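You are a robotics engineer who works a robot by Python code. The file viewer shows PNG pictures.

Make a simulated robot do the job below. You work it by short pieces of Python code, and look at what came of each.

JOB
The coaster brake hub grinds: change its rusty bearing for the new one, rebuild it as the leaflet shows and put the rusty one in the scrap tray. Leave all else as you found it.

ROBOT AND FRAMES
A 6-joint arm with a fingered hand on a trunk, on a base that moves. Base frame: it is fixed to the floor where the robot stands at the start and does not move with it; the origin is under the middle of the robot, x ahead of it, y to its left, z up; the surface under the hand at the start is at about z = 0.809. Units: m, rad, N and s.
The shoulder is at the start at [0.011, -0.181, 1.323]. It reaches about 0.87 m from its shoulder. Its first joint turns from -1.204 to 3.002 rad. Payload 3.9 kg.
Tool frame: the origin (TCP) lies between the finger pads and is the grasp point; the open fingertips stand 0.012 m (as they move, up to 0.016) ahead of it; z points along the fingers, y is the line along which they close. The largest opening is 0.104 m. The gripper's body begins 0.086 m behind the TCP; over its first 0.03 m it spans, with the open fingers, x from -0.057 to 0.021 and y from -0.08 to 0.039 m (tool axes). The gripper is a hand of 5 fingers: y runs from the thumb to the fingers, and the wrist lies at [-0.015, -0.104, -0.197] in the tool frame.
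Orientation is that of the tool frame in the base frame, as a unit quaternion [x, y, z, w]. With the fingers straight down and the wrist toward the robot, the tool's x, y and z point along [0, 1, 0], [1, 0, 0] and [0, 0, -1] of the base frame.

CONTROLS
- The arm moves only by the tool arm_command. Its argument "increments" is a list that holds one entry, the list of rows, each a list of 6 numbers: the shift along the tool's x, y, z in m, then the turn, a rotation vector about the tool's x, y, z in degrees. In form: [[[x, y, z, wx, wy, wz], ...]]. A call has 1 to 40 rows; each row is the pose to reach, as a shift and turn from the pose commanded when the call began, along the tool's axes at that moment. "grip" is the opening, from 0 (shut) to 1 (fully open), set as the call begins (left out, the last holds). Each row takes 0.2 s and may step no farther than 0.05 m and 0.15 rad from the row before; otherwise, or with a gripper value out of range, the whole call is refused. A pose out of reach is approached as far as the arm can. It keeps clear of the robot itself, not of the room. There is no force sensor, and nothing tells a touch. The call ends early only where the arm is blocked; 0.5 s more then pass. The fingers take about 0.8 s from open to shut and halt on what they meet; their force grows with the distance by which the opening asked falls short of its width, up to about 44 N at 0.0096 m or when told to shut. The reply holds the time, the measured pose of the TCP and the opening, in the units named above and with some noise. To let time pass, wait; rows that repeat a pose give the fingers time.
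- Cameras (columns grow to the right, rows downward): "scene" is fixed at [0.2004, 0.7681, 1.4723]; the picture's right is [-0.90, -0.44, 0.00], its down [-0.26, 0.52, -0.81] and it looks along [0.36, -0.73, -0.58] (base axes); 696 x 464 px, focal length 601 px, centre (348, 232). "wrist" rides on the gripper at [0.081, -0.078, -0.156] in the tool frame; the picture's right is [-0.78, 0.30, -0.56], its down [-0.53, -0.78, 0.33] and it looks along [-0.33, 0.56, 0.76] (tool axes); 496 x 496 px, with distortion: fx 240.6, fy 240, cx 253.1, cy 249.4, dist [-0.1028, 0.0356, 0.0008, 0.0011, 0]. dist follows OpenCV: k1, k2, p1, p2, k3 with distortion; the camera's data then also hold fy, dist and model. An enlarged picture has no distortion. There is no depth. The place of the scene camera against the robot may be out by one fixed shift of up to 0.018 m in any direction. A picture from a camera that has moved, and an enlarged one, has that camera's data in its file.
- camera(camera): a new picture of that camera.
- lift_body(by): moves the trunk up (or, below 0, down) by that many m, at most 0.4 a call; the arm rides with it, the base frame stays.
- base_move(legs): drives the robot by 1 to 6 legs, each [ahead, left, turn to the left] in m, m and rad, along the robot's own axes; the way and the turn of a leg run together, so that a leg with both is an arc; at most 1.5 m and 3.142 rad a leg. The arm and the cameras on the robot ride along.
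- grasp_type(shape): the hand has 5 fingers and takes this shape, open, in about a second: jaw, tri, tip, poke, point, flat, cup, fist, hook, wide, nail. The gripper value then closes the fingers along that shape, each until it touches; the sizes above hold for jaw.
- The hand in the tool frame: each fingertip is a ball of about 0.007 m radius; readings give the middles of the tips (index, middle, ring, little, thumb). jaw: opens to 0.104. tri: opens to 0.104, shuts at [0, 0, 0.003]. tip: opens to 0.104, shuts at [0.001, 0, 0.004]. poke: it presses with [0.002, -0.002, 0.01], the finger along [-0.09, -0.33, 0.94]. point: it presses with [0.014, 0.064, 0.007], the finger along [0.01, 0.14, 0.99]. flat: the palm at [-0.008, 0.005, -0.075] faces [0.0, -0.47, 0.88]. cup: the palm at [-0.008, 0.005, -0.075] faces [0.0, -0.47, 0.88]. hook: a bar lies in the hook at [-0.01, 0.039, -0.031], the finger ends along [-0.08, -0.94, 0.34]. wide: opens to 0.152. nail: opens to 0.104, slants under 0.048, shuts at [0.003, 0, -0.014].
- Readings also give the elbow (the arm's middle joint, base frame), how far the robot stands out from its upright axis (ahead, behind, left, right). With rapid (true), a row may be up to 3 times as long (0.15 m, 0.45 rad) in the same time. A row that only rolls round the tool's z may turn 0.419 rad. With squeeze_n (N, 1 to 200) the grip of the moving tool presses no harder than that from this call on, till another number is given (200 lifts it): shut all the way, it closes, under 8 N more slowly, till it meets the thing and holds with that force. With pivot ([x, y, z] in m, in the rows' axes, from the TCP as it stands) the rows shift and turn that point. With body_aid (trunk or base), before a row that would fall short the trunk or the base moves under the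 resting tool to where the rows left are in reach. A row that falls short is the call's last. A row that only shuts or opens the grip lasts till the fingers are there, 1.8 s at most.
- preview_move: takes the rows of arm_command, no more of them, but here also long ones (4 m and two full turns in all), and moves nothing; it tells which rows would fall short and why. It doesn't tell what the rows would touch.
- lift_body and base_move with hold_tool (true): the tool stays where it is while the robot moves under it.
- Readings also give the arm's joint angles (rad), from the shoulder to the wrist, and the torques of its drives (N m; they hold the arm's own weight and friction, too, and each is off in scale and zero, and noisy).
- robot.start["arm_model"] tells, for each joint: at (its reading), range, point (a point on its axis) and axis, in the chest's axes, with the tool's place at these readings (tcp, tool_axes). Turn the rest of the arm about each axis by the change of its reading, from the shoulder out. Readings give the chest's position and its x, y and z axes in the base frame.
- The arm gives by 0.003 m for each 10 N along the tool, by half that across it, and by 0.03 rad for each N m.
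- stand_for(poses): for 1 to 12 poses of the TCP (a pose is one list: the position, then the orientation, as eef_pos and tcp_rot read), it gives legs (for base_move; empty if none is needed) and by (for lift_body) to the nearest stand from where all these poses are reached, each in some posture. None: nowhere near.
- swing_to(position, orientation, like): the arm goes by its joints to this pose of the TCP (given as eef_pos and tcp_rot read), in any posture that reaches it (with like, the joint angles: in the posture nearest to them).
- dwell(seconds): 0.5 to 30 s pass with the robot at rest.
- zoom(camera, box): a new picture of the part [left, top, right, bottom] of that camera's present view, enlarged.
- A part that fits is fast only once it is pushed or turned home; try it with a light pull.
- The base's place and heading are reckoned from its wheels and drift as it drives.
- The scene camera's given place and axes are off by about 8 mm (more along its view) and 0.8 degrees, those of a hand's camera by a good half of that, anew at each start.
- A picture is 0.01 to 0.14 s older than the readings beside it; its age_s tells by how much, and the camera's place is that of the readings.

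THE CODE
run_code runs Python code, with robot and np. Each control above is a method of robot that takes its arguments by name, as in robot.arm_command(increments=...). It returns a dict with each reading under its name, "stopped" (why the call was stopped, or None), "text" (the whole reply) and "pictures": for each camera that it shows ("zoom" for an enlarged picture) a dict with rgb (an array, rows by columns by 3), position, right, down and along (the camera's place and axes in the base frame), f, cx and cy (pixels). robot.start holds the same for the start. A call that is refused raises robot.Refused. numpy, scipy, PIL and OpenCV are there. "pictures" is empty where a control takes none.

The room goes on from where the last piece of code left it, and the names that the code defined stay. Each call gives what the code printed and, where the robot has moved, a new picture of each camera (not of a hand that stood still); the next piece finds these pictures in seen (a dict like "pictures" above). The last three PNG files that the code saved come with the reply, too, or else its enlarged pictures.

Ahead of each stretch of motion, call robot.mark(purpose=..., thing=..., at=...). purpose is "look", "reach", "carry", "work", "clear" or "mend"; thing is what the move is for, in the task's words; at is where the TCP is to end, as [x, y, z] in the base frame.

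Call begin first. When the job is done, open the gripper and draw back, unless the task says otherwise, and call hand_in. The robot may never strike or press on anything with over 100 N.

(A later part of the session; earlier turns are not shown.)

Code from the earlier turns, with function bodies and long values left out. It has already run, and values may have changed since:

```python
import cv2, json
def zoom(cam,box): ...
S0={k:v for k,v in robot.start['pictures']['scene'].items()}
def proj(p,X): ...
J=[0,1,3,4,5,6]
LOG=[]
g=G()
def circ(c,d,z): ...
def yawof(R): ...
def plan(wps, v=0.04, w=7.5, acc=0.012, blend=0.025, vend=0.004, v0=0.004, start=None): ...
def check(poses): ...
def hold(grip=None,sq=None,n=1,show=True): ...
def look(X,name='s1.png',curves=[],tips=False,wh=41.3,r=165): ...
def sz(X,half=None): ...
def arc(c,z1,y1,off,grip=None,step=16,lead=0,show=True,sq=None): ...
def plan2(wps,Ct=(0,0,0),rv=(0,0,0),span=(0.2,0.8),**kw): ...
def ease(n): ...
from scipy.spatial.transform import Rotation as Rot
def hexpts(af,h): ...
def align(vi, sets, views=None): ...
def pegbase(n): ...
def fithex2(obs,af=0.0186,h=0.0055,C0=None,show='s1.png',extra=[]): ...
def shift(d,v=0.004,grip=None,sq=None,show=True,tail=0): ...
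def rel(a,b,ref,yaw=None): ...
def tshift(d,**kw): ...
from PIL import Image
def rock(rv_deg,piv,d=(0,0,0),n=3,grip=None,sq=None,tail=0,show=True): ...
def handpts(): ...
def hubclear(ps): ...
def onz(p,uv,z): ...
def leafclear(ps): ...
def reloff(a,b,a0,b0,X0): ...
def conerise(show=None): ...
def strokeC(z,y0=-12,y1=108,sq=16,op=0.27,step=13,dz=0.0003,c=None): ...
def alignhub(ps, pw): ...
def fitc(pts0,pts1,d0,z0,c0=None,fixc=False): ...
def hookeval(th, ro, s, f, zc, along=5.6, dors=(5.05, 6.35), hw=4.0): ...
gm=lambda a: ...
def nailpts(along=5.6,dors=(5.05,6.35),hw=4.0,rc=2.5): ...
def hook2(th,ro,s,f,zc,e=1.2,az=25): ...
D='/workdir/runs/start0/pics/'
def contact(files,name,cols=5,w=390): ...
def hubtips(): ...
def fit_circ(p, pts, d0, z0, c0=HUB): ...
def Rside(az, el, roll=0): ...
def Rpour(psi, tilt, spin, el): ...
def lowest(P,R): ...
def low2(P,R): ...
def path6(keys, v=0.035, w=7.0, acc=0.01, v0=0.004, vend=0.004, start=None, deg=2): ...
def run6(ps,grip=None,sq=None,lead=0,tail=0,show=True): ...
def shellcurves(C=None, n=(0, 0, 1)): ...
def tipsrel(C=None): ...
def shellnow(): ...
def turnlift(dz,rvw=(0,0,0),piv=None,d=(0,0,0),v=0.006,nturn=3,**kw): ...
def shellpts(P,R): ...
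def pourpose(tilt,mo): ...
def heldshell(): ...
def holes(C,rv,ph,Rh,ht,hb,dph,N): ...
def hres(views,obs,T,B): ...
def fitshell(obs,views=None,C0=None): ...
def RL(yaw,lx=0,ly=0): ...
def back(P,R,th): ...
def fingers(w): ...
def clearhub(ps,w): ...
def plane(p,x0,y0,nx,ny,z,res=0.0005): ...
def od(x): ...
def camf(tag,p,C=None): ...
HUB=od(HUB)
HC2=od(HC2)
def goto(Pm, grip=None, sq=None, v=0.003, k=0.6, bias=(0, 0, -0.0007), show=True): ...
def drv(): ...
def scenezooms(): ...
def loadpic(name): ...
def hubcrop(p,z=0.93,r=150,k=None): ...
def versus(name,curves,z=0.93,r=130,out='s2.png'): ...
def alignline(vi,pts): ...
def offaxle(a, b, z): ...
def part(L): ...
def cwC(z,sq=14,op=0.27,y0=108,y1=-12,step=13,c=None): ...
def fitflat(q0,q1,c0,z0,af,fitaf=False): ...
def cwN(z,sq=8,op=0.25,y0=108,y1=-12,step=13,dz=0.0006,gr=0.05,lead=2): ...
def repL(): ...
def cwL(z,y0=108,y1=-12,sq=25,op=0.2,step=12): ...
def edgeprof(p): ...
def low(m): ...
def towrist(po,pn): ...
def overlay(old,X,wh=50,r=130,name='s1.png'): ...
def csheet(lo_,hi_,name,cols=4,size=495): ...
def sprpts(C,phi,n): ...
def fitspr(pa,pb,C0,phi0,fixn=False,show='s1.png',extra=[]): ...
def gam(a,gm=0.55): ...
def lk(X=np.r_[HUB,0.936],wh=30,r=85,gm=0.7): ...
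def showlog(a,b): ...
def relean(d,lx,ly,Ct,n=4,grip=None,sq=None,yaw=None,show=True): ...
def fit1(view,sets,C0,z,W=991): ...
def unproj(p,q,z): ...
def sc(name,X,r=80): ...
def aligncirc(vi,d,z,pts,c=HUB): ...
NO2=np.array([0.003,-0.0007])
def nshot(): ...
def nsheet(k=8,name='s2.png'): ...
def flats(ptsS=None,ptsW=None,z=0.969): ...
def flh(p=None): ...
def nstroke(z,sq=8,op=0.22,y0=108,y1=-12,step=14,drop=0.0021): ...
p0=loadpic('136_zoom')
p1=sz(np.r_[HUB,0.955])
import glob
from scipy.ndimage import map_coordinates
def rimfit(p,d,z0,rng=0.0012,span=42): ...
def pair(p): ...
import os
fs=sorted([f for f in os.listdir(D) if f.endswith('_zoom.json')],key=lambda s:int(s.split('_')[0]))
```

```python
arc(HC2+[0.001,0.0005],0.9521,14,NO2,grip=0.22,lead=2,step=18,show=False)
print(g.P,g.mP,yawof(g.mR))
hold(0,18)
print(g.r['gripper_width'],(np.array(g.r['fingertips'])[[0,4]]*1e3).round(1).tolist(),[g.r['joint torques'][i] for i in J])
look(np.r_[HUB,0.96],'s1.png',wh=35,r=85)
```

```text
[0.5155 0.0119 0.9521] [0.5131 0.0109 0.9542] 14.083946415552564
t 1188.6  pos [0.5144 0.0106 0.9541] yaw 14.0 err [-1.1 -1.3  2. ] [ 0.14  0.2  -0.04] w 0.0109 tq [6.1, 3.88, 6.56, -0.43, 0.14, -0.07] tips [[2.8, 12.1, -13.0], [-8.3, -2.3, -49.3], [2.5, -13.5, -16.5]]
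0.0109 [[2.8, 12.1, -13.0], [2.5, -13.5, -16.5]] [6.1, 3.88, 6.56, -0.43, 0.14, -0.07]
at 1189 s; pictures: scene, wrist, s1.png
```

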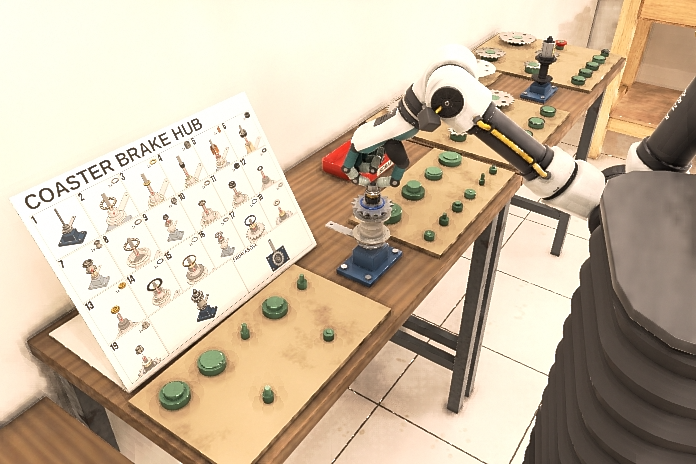

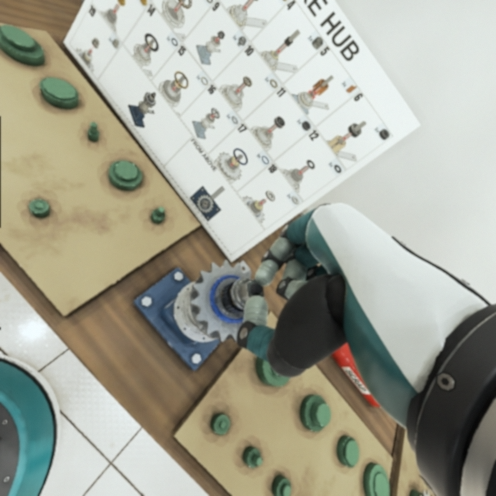

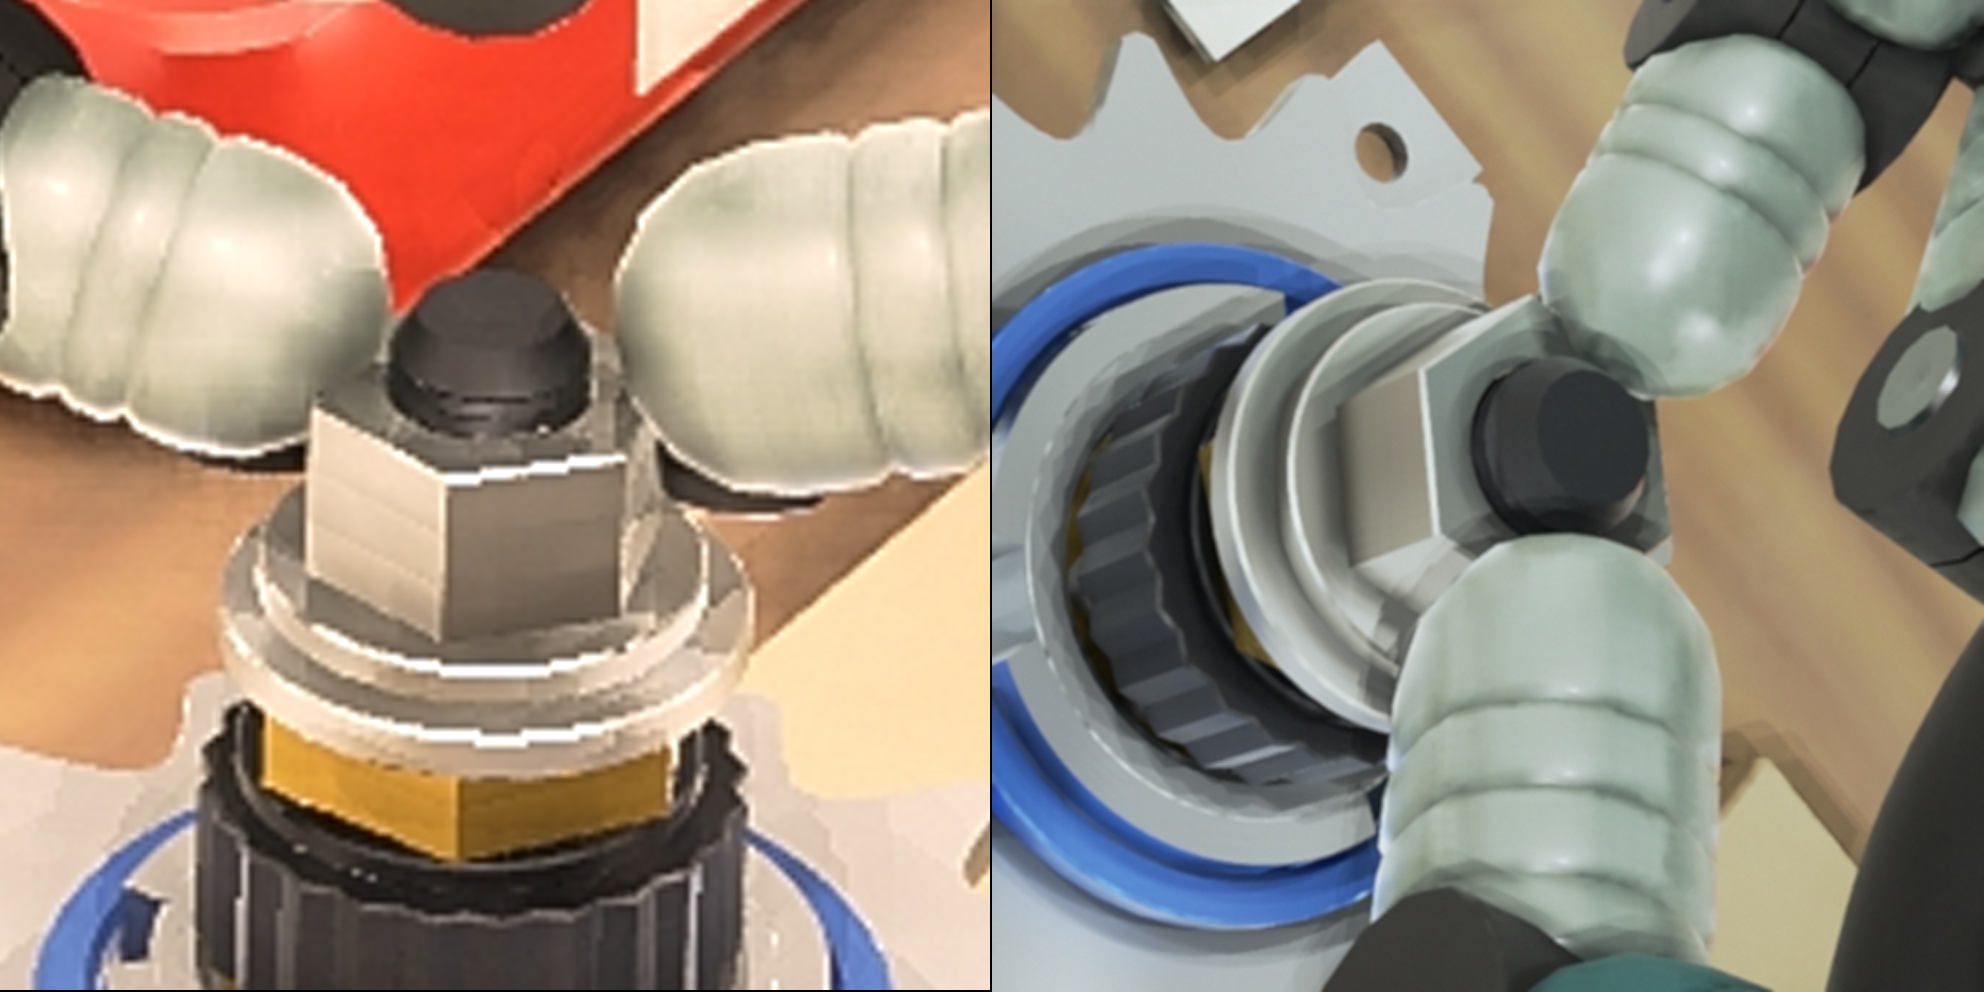

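```python
arc(HC2+[0.0007,0.0002],0.9521,-10,NO2,step=8)
nshot();print(flh(),pair(sz(np.r_[HUB,0.955])))
look(np.r_[HUB,0.96],'s1.png',wh=35,r=85)
```

```text
t 1189.8  pos [0.5142 0.0103 0.9558] yaw -9.6 err [ 0.2 -1.   3.7] [0.33 0.11 0.4 ] w 0.0087 tq [6.14, -0.13, 5.27, -0.77, 0.11, -0.04] tips [[2.8, 12.1, -13.0], [-8.0, -2.5, -59.0], [0.7, -13.8, -14.6]]
381.3287327478043 ((np.float64(956.45), np.float64(956.86)), (np.float64(954.47), np.float64(954.78)))
at 1190 s; pictures: scene, wrist, s1.png
```

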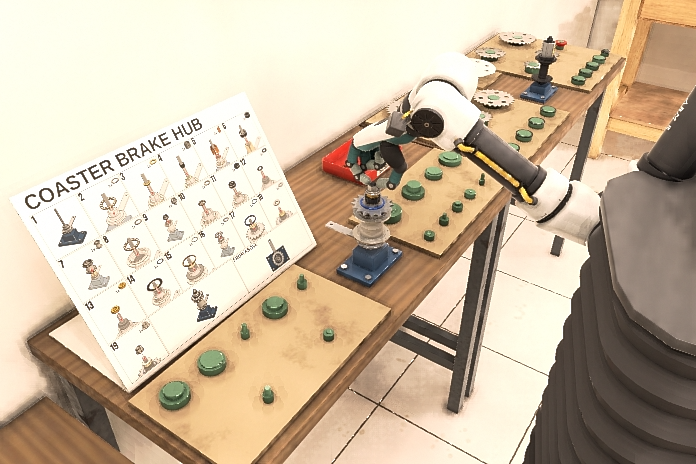

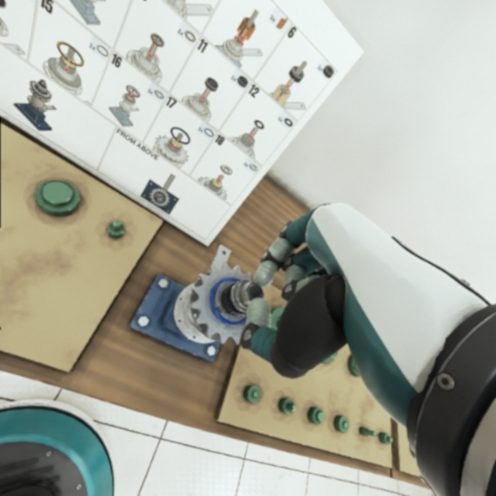

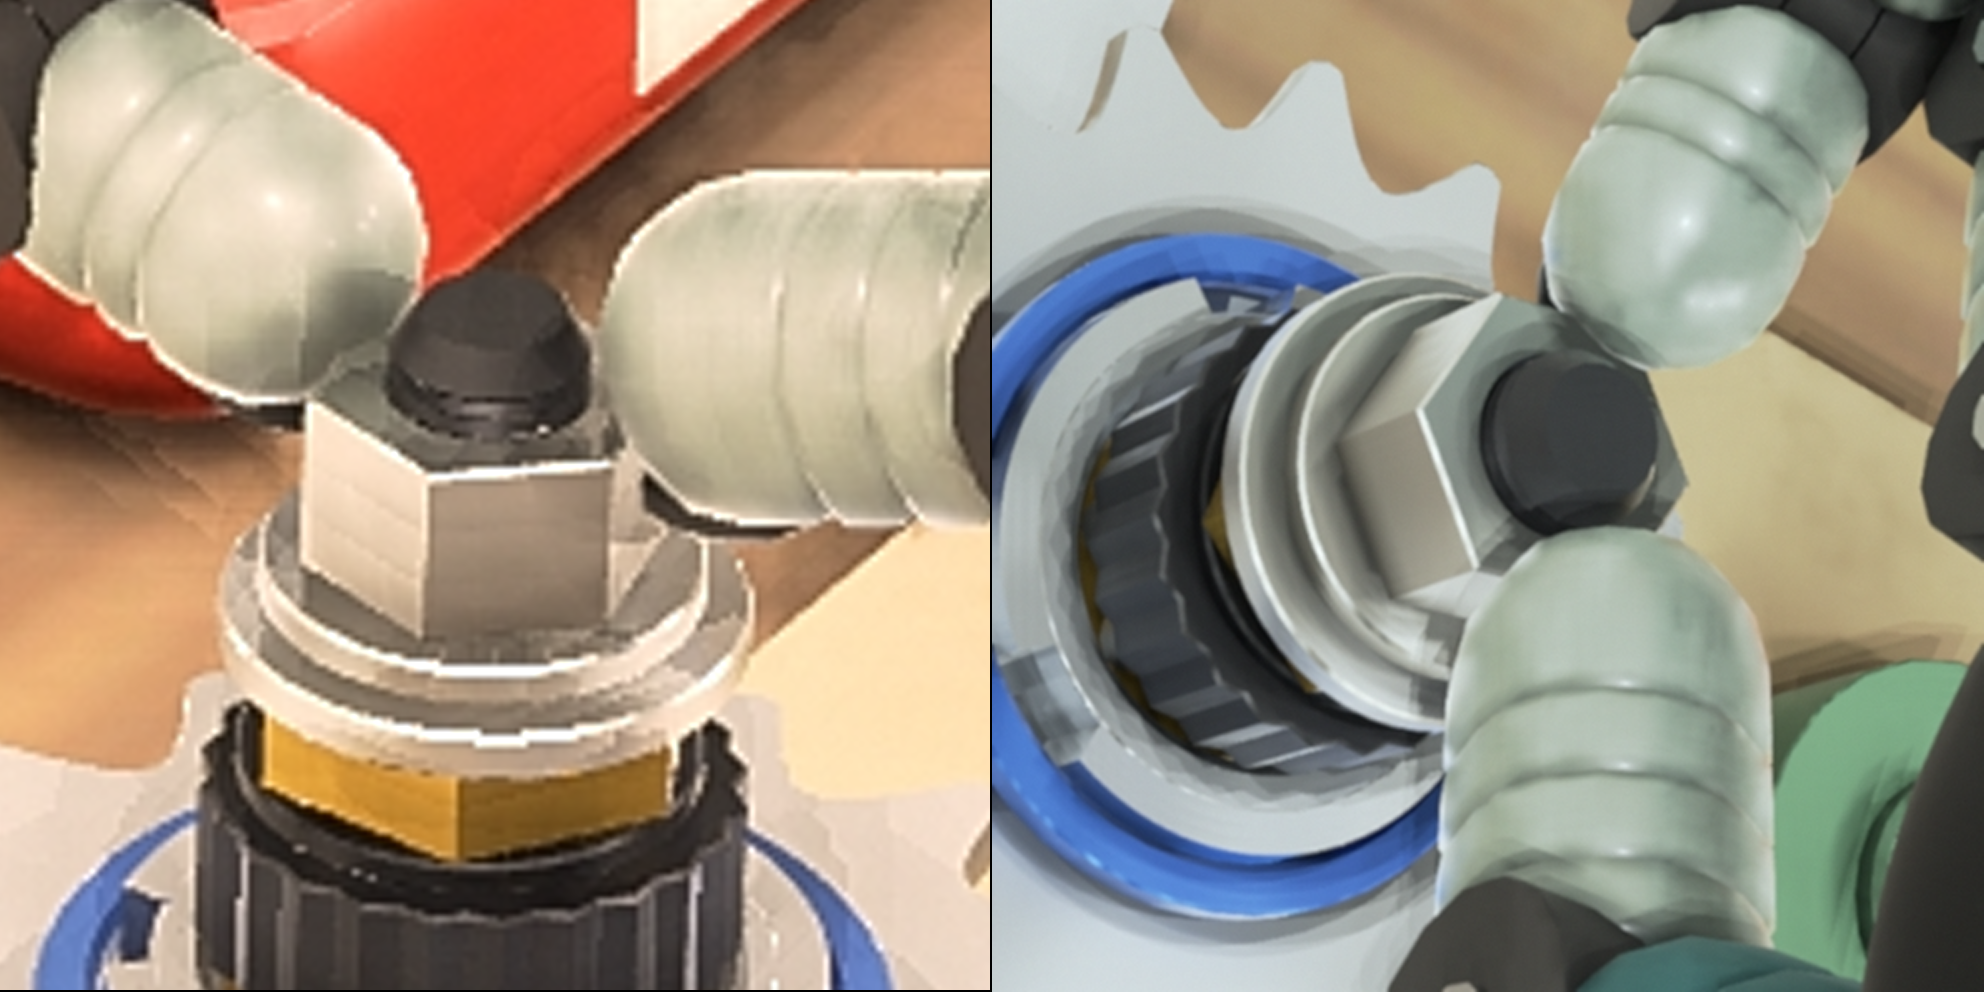

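```python
a=loadpic('029_zoom');print(a['f'],a['cx'],a['cy'],a['rgb'].shape)
k=a['f']/S0['f'];l=S0['cx']-a['cx']/k;t=S0['cy']-a['cy']/k;print(k,l,t,S0['f'],S0['cx'],S0['cy'])
l,t=round(l),round(t)
b=zoom('scene',[l,t,l+116,t+77]);print(b['f'],b['cx'],b['cy'])
u,v=proj(camf('S',a),np.r_[HUB,0.957])[0].round().astype(int)
cr=lambda p:cv2.resize(p['rgb'][v-52:v+45,u-52:u+47],None,fx=10,fy=10,interpolation=cv2.INTER_NEAREST)
Image.fromarray(np.hstack([cr(a),cr(b)])).save('s2.png')
print(pair(a),pair(b))
```

```text
3604.9 198.0 643.0 (464, 696, 3)
6.000166444740347 315.0009154206774 124.83630613886656 600.8 348.0 232.0
3604.9 198.0 643.0
((np.float64(956.48), np.float64(956.88)), (np.float64(954.76), np.float64(955.04))) ((np.float64(956.48), np.float64(956.86)), (np.float64(954.47), np.float64(954.77)))
at 1190 s; pictures: s2.png
```

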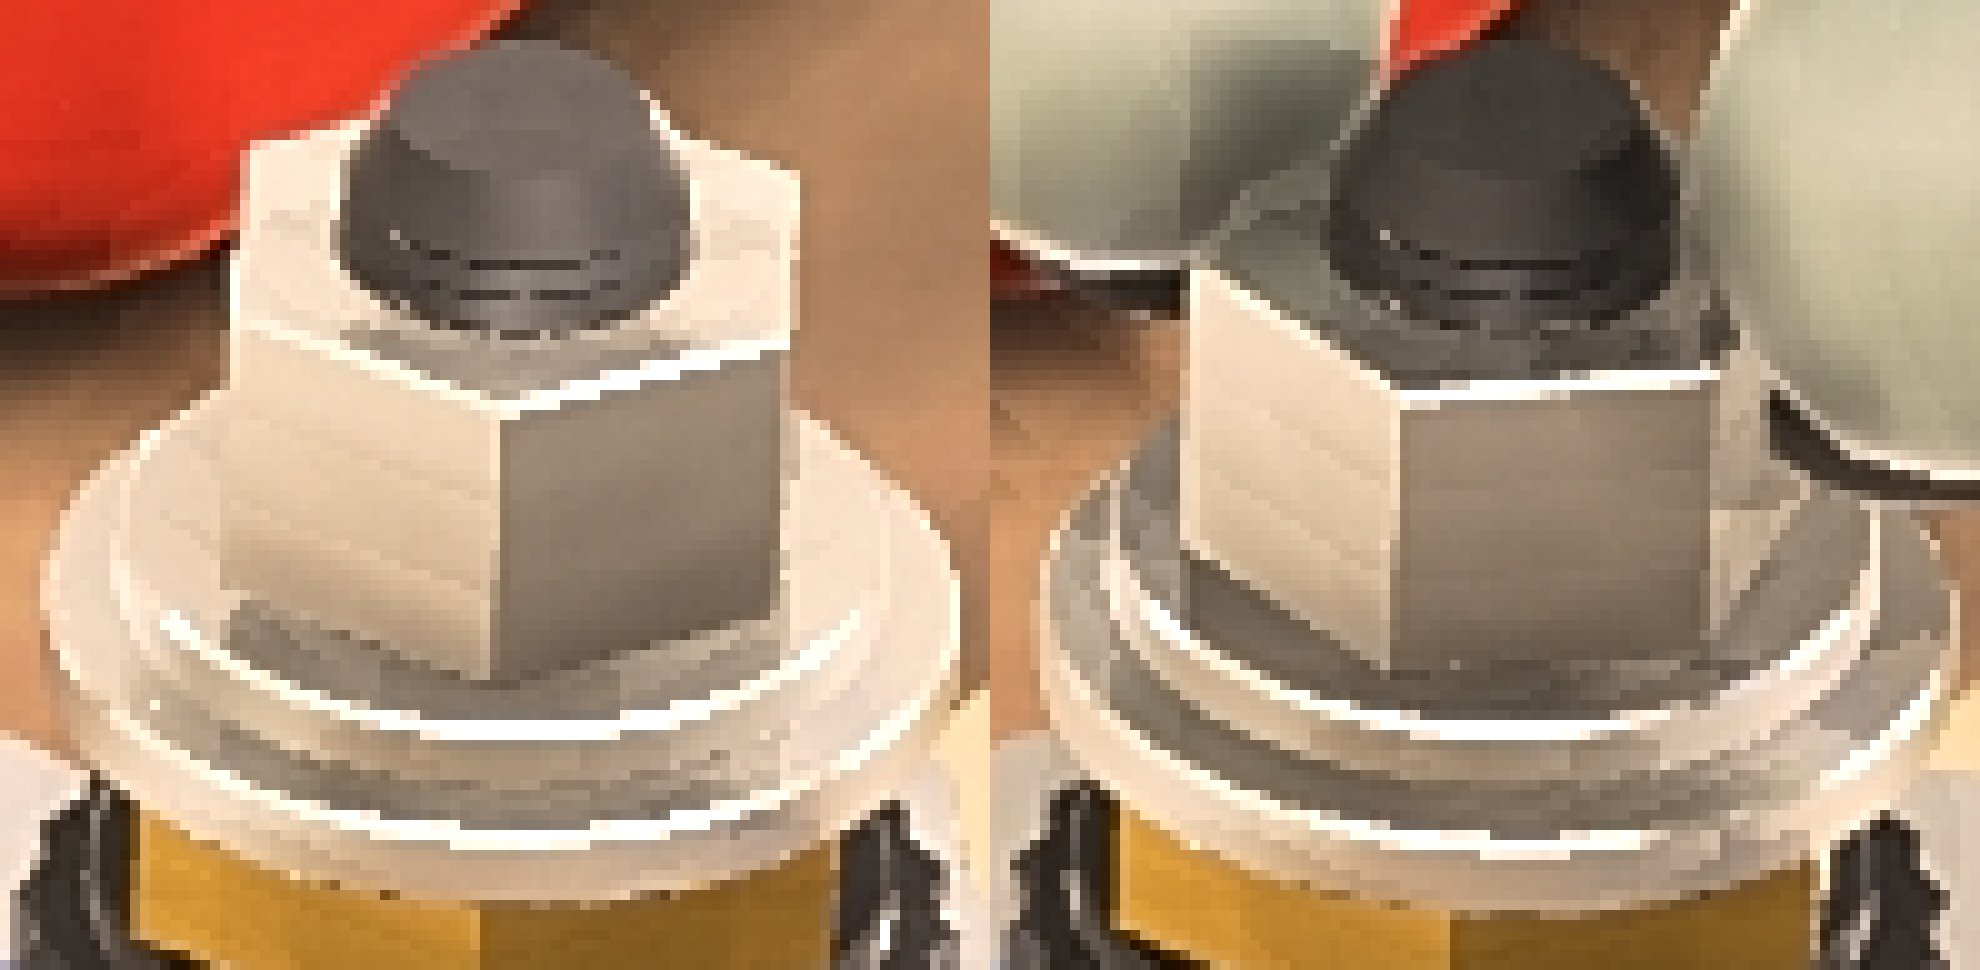

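```python
print(robot.start['eef_pos'],robot.start['tcp_rot'],g.P,yawof(g.R))
print(g.r['text'][:1500])
```

```text
[0.4547, -0.3772, 1.0654] [0.707, 0.707, 0.0, -0.001] [0.514  0.0113 0.9521] -10.0
time_s: 1189.8
eef_pos: [0.5134, 0.0123, 0.9542]
tcp_rot: [0.764, 0.645, 0.001, -0.004]
gripper_width: 0.0087
shape: nail
fingertips: [[0.0028, 0.0121, -0.013], [-0.008, -0.0025, -0.059], [-0.0252, -0.0062, -0.0653], [-0.0374, -0.005, -0.0703], [0.0007, -0.0138, -0.0146]]
joint angles: [0.166, -0.061, 0.0, 1.993, -0.276, -1.539, 0.29]
joint torques: [6.14, -0.13, -0.69, 5.27, -0.77, 0.11, -0.04]
elbow: [0.137, 0.0279, 1.0011]
joints allow a turn about the tool's z of: [0.175, -1.92]
trunk travel left (down, up): [-0.425, 0.032]
robot x, y, heading: [0.0117, 0.1623, 0.208]
stands out: [0.512, 0.312, 0.284, 0.319]
chest position: [-0.0134, 0.1554, 1.3223]
chest axes: [[0.9784, 0.2065, -0.004], [-0.2065, 0.9784, 0.0016], [0.0043, -0.0007, 1.0]]
at 1190 s; pictures: none, as the robot has not moved
```

```python
ps=plan([(g.P[0],g.P[1],1.03,-6,0.025),(0.45,-0.10,1.08,0,0.04)],blend=0.035)
print(len(ps),check(ps))
robot.mark(purpose="clear",thing="flanged nut 19",at=[0.45,-0.10,1.08])
run6(ps,grip=1.0,lead=2)
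a=loadpic('029_zoom')
versus('029_zoom',[],z=0.955,r=110,out='s1.png')
b=sz(np.r_[HUB,0.89])
```

```text
9 row 8, 9 (row 8: the arm can't take that pose from this posture; short by 0.01 m and 0.0 rad; the last pose is in reach with the trunk moved by -0.25 m; with body_aid the robot looks for a place from which the rows are in reach)
PREVIEW row 8, 9 (row 8: the arm can't take that pose from this posture; short by 0.01 m and 0.0 rad; the last pose is in reach with the trunk moved by -0.25 m; with body_aid the robot looks for a place from which the rows are in reach) (np.float64(0.04885535257924198), np.float64(0.5670479374621271), np.float64(1.2723915966796653))
Traceback (most recent call last):
  File "code471", line 4, in <module>
    run6(ps,grip=1.0,lead=2)
    ~~~~^^^^^^^^^^^^^^^^^^^^
  File "code242", line 20, in run6
    if c and 'row' in str(c)[:6]:print('PREVIEW',c,trace(ps)[:3]);raise RuntimeError('short')
                                                                  ^^^^^^^^^^^^^^^^^^^^^^^^^^^
RuntimeError: short
at 1190 s; pictures: scene, wrist
```

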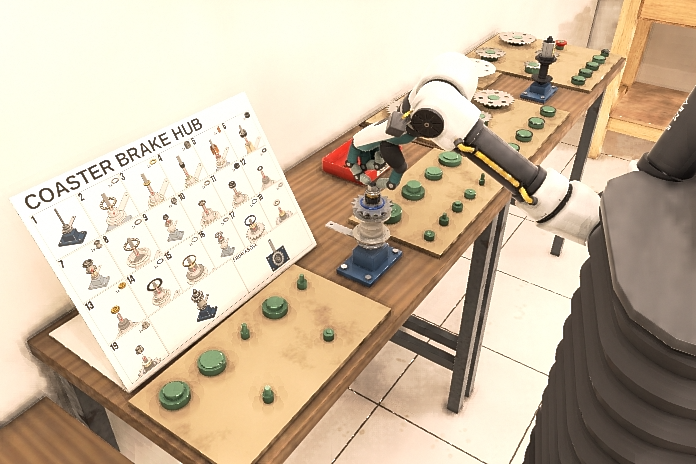

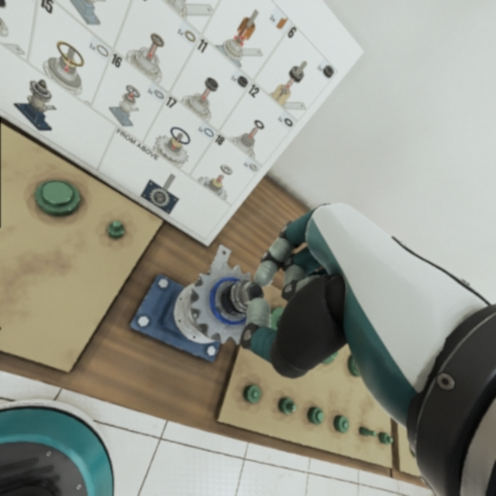

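```python
for e in [(0.48,-0.11,1.08,5),(0.47,-0.10,1.08,15),(0.47,-0.12,1.07,20),(0.46,-0.10,1.08,30),(0.49,-0.12,1.08,0),(0.48,-0.12,1.06,10)]:
    ps=plan([(g.P[0],g.P[1],1.03,-2,0.025),e+(0.04,)],blend=0.035);print(e,len(ps),check(ps))
```

```text
(0.48, -0.11, 1.08, 5) 9 row 8, 9 (row 8: the arm can't take that pose from this posture; short by 0.006 m and 0.0 rad; the last pose is in reach with the trunk moved by -0.2 m; with body_aid the robot looks for a place from which the rows are in reach)
(0.47, -0.1, 1.08, 15) 9 row 8, 9 (row 8: the arm can't take that pose from this posture; short by 0.014 m and 0.035 rad; the last pose is in reach with the trunk moved by -0.25 m; with body_aid the robot looks for a place from which the rows are in reach)
(0.47, -0.12, 1.07, 20) 9 row 7, 8, 9 (row 7: the arm can't take that pose from this posture; short by 0.009 m and 0.017 rad; the last pose is in reach with the trunk moved by -0.3 m; with body_aid the robot looks for a place from which the rows are in reach)
(0.46, -0.1, 1.08, 30) 10 row 8, 9, 10 (row 8: the arm can't take that pose from this posture; short by 0.015 m and 0.07 rad; the last pose is in reach with the trunk moved by -0.3 m; with body_aid the robot looks for a place from which the rows are in reach)
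(0.49, -0.12, 1.08, 0) 9 row 9 (row 9: the arm can't take that pose from this posture; short by 0.009 m and 0.0 rad; the last pose is in reach with the trunk moved by -0.2 m; with body_aid the robot looks for a place from which the rows are in reach)
(0.48, -0.12, 1.06, 10) 9 row 8, 9 (row 8: the arm can't take that pose from this posture; short by 0.014 m and 0.017 rad; the last pose is in reach with the trunk moved by -0.3 m; with body_aid the robot looks for a place from which the rows are in reach)
at 1190 s; pictures: scene, wrist
```

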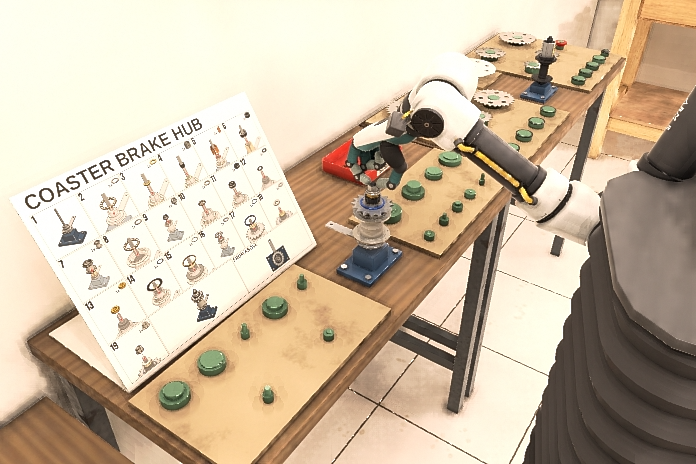

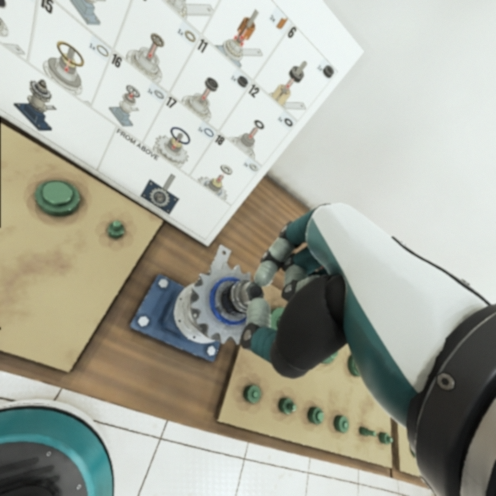

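```python
opts=[]
for e,rv in [((0.47,-0.09,1.10,0),-0.3),((0.46,-0.08,1.10,0),-0.4),((0.48,-0.09,1.10,0),-0.25)]:
    ps=plan2([(g.P[0],g.P[1],1.035,-6,0.022),e+(0.03,)],rv=(rv,0,0),span=(0.35,1.0),blend=0.035);c=check(ps);print(e,rv,len(ps),c,ps[-1][1][:,2].round(2));opts.append((ps,c,e))
    st=[np.linalg.norm(Rot.from_matrix(ps[i][1].T@ps[i+1][1]).as_rotvec()) for i in range(len(ps)-1)];print(max(st))
```

```text
(0.47, -0.09, 1.1, 0) -0.3 10 row 9, 10 (row 9: joint 3 at its end (1 is at the shoulder); short by 0.007 m and 0.017 rad; the last pose is in reach with the trunk moved by -0.3 m; with body_aid the robot looks for a place from which the rows are in reach) [ 0.3  -0.   -0.96]
0.07208703676576254
(0.46, -0.08, 1.1, 0) -0.4 10 row 9, 10 (row 9: joint 3 at its end (1 is at the shoulder); short by 0.019 m and 0.07 rad; the last pose is in reach with the trunk moved by -0.3 m; with body_aid the robot looks for a place from which the rows are in reach) [ 0.39  0.   -0.92]
0.09402480226220983
(0.48, -0.09, 1.1, 0) -0.25 10 row 10 (row 10: joint 3 at its end (1 is at the shoulder); short by 0.012 m and 0.017 rad; the last pose is in reach with the trunk moved by -0.25 m; with body_aid the robot looks for a place from which the rows are in reach) [ 0.25  0.   -0.97]
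0.06154306430186033
at 1190 s; pictures: scene, wrist
```

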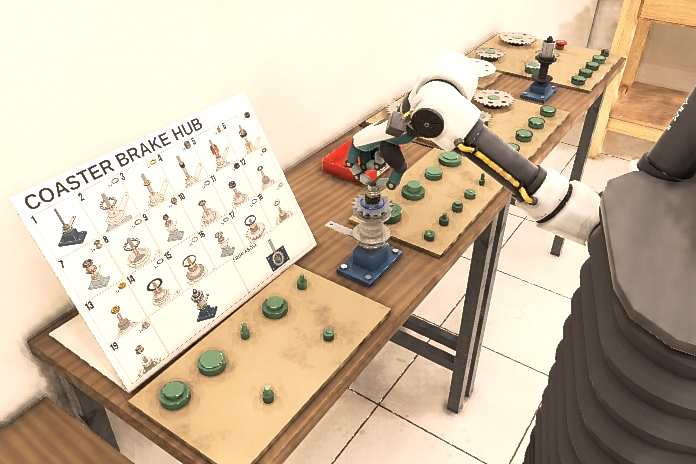

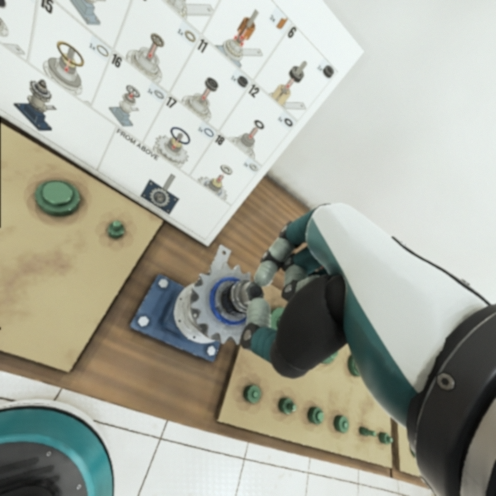

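```python
opts=[]
for e,rv in [((0.50,-0.11,1.10,-5),-0.12),((0.50,-0.13,1.10,-8),-0.15),((0.495,-0.10,1.10,-5),-0.15),((0.505,-0.12,1.10,-5),0)]:
    ps=plan2([(g.P[0],g.P[1],1.035,-8,0.022),e+(0.035,)],rv=(rv,0,0),span=(0.35,1.0),blend=0.035);c=check(ps);print(e,rv,len(ps),c);opts.append((ps,c,e))
```

```text
(0.5, -0.11, 1.1, -5) -0.12 10 None
(0.5, -0.13, 1.1, -8) -0.15 10 row 9, 10 (row 9: the arm can't take that pose from this posture; short by 0.003 m and 0.0 rad; the last pose is in reach with the trunk moved by -0.2 m; with body_aid the robot looks for a place from which the rows are in reach)
(0.495, -0.1, 1.1, -5) -0.15 10 None
(0.505, -0.12, 1.1, -5) 0 10 None
at 1190 s; pictures: scene, wrist
```

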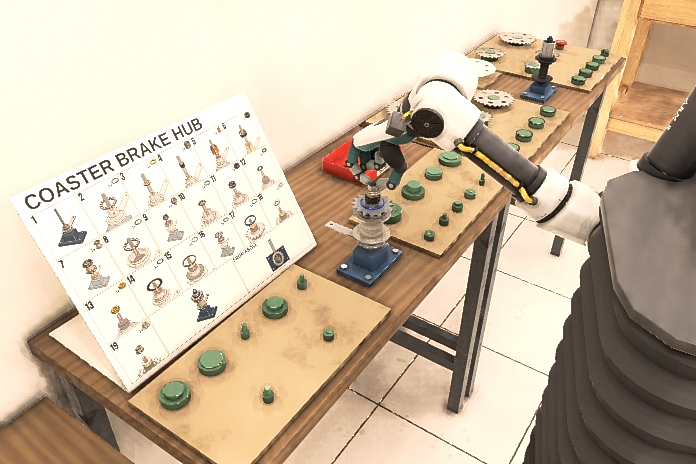

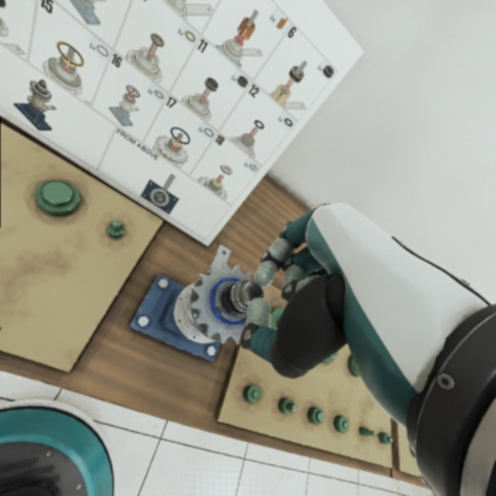

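```python
ps,c,e=opts[2]
robot.mark(purpose="clear",thing="flanged nut 19",at=list(e[:3]))
run6(ps,grip=1.0,lead=2)
a=loadpic('029_zoom')
b=zoom('scene',[315,170,431,247]);c=zoom('scene',[315,215,431,292])
versus('043_zoom',[],z=0.93,r=140,out='s1.png')
Image.fromarray(np.hstack([b['rgb'],c['rgb']])).save('s2.png')
print(pair(sz(np.r_[HUB,0.955])))
```

```text
t 1197.8  pos [ 0.4925 -0.1023  1.1008] yaw -4.6 err [-2.5 -2.3  0.8] [0.26 0.1  0.39] w 0.0922 tq [4.36, 15.63, 3.77, -1.17, 0.61, -0.05] tips [[-0.3, 59.2, 2.5], [-9.3, -3.1, -47.5], [-0.2, -59.5, 1.6]]
((np.float64(956.48), np.float64(956.89)), (np.float64(954.49), np.float64(954.82)))
at 1201 s; pictures: scene, wrist, s1.png, s2.png
```

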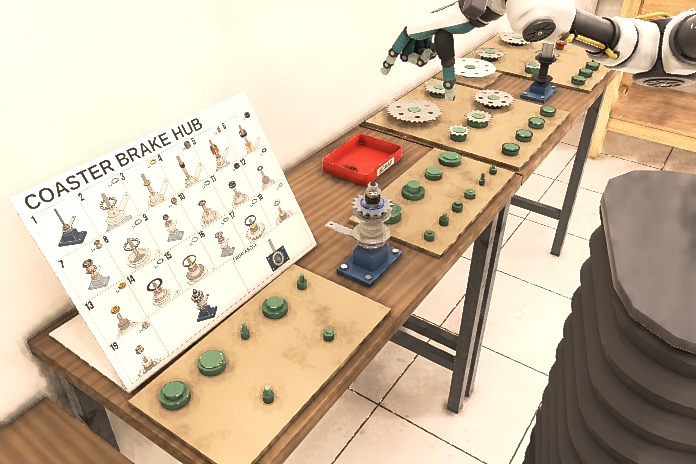

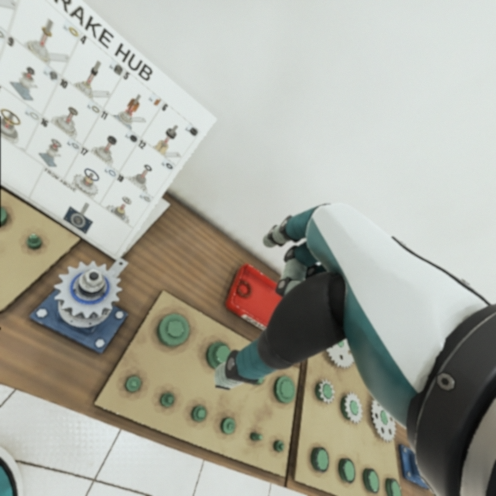

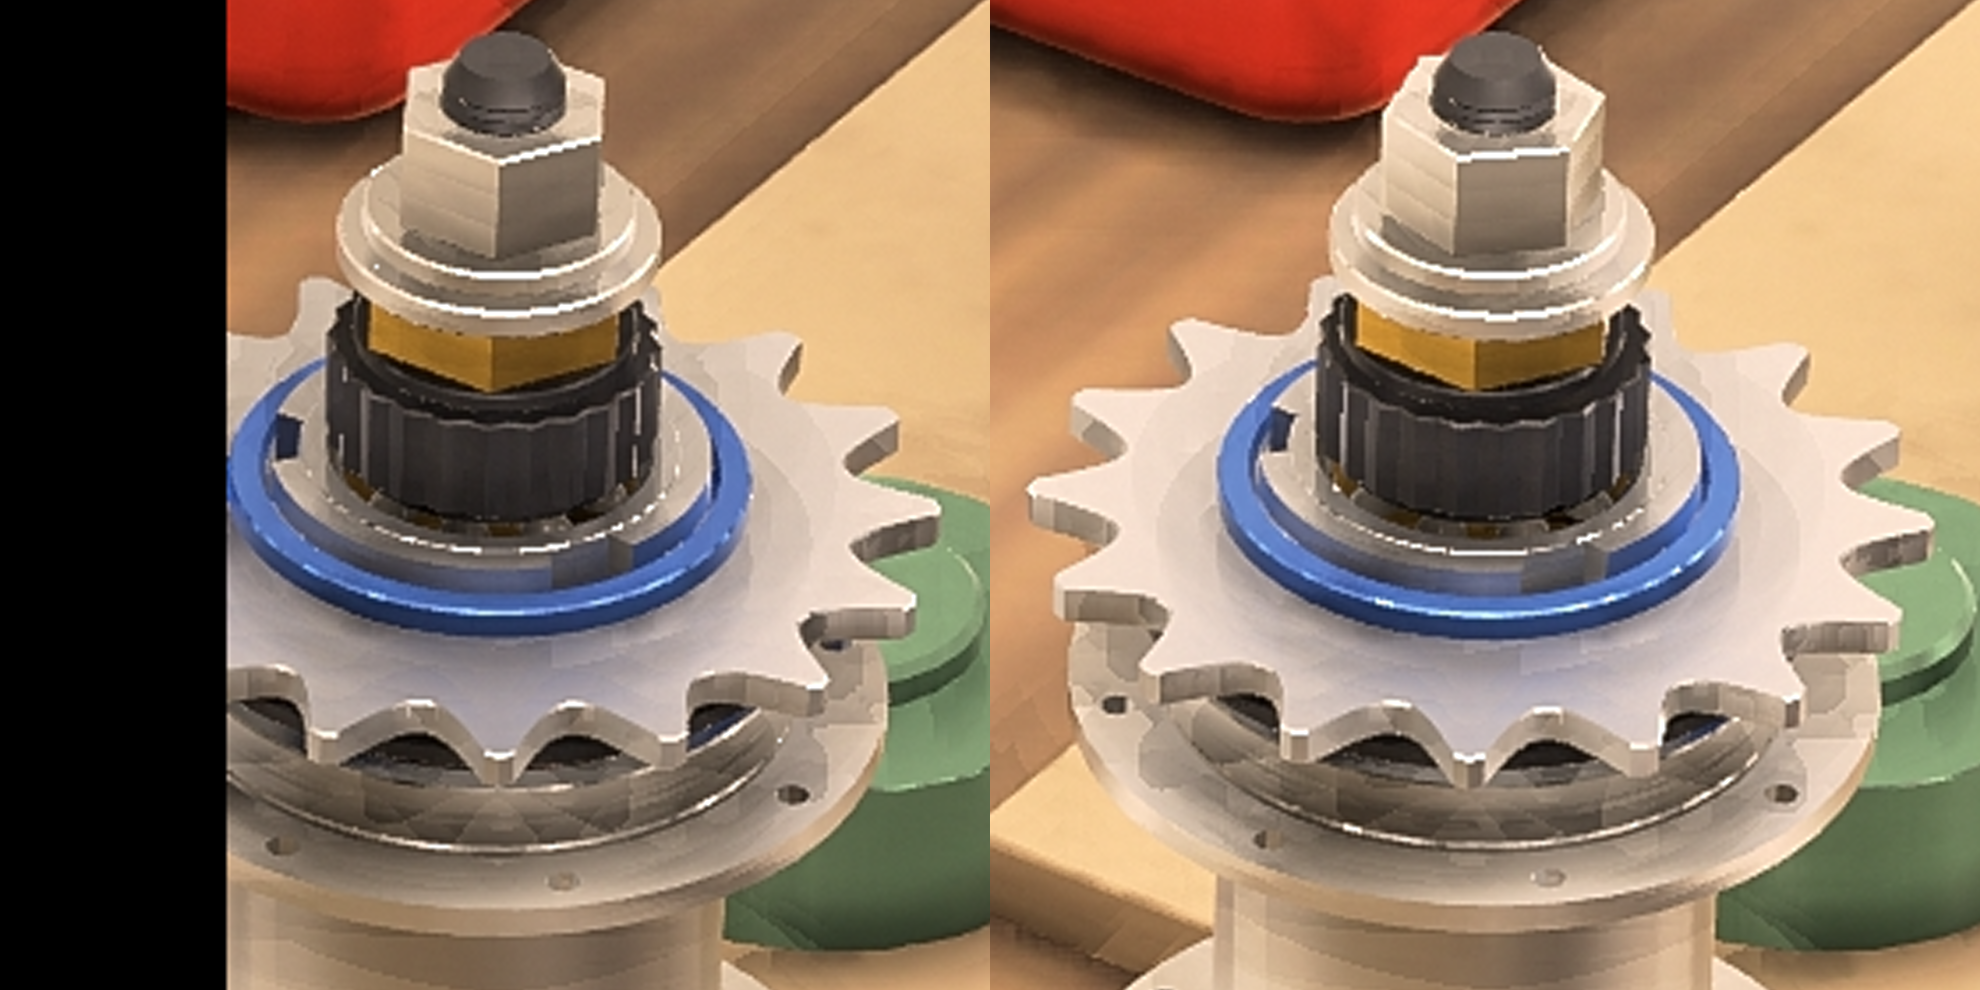

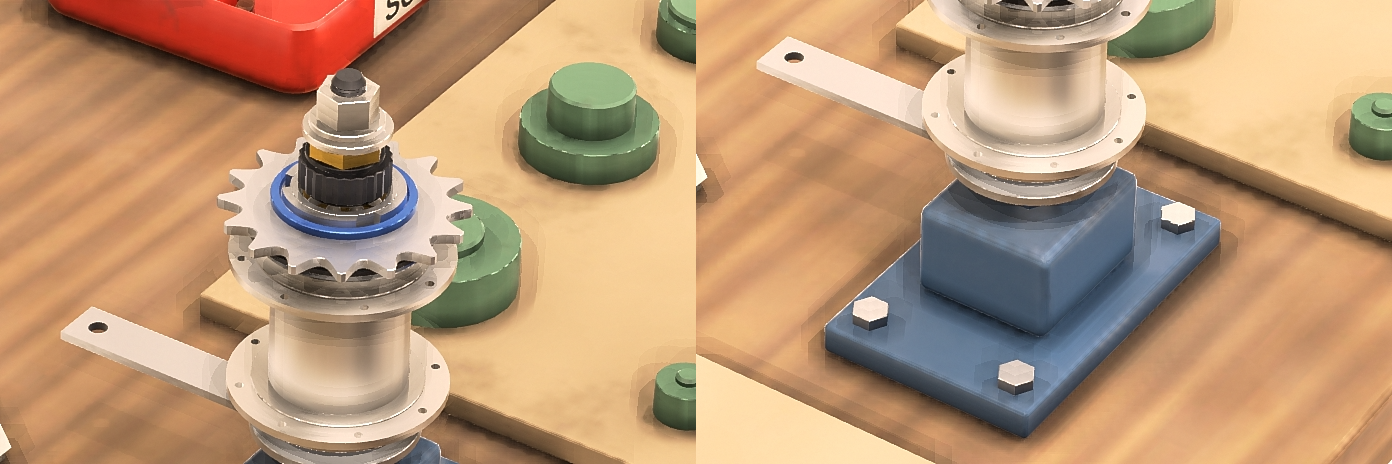

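```python
s=robot.camera(camera='scene')['pictures']['scene']['rgb']
s0=robot.start['pictures']['scene']['rgb']
Image.fromarray(np.hstack([cv2.resize(x,None,fx=1.43,fy=1.43,interpolation=cv2.INTER_CUBIC) for x in (s0,s)])).save('s1.png')
t=zoom('scene',[305,120,421,197]);w=zoom('wrist',[205,250,305,350])
Image.fromarray(np.hstack([t['rgb'],cv2.resize(w['rgb'],(464,464))])).save('s2.png')
```

```text
at 1204 s; pictures: s1.png, s2.png
```

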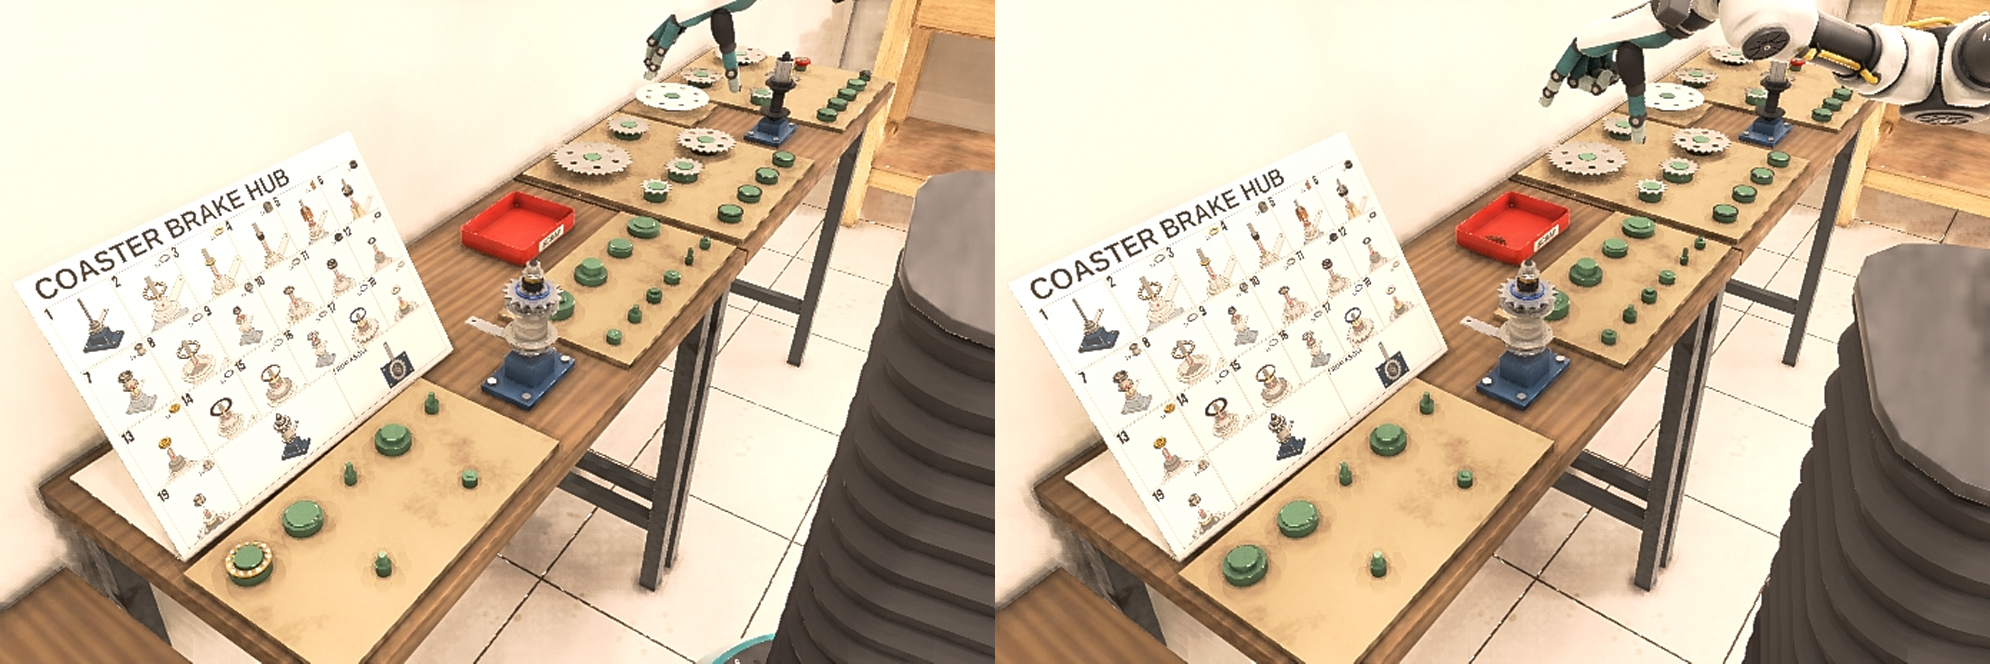

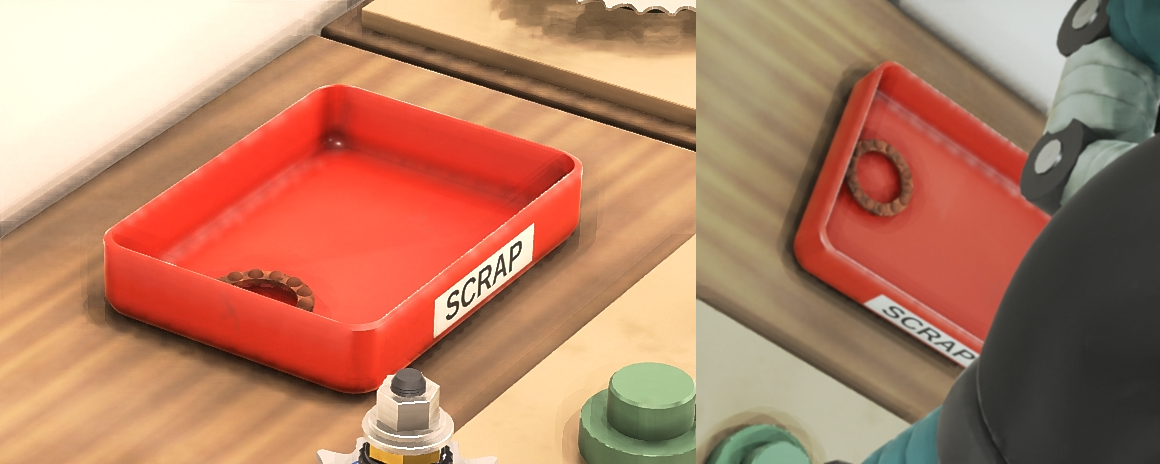

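Request:
hand_in()

```text
Handed in.
```

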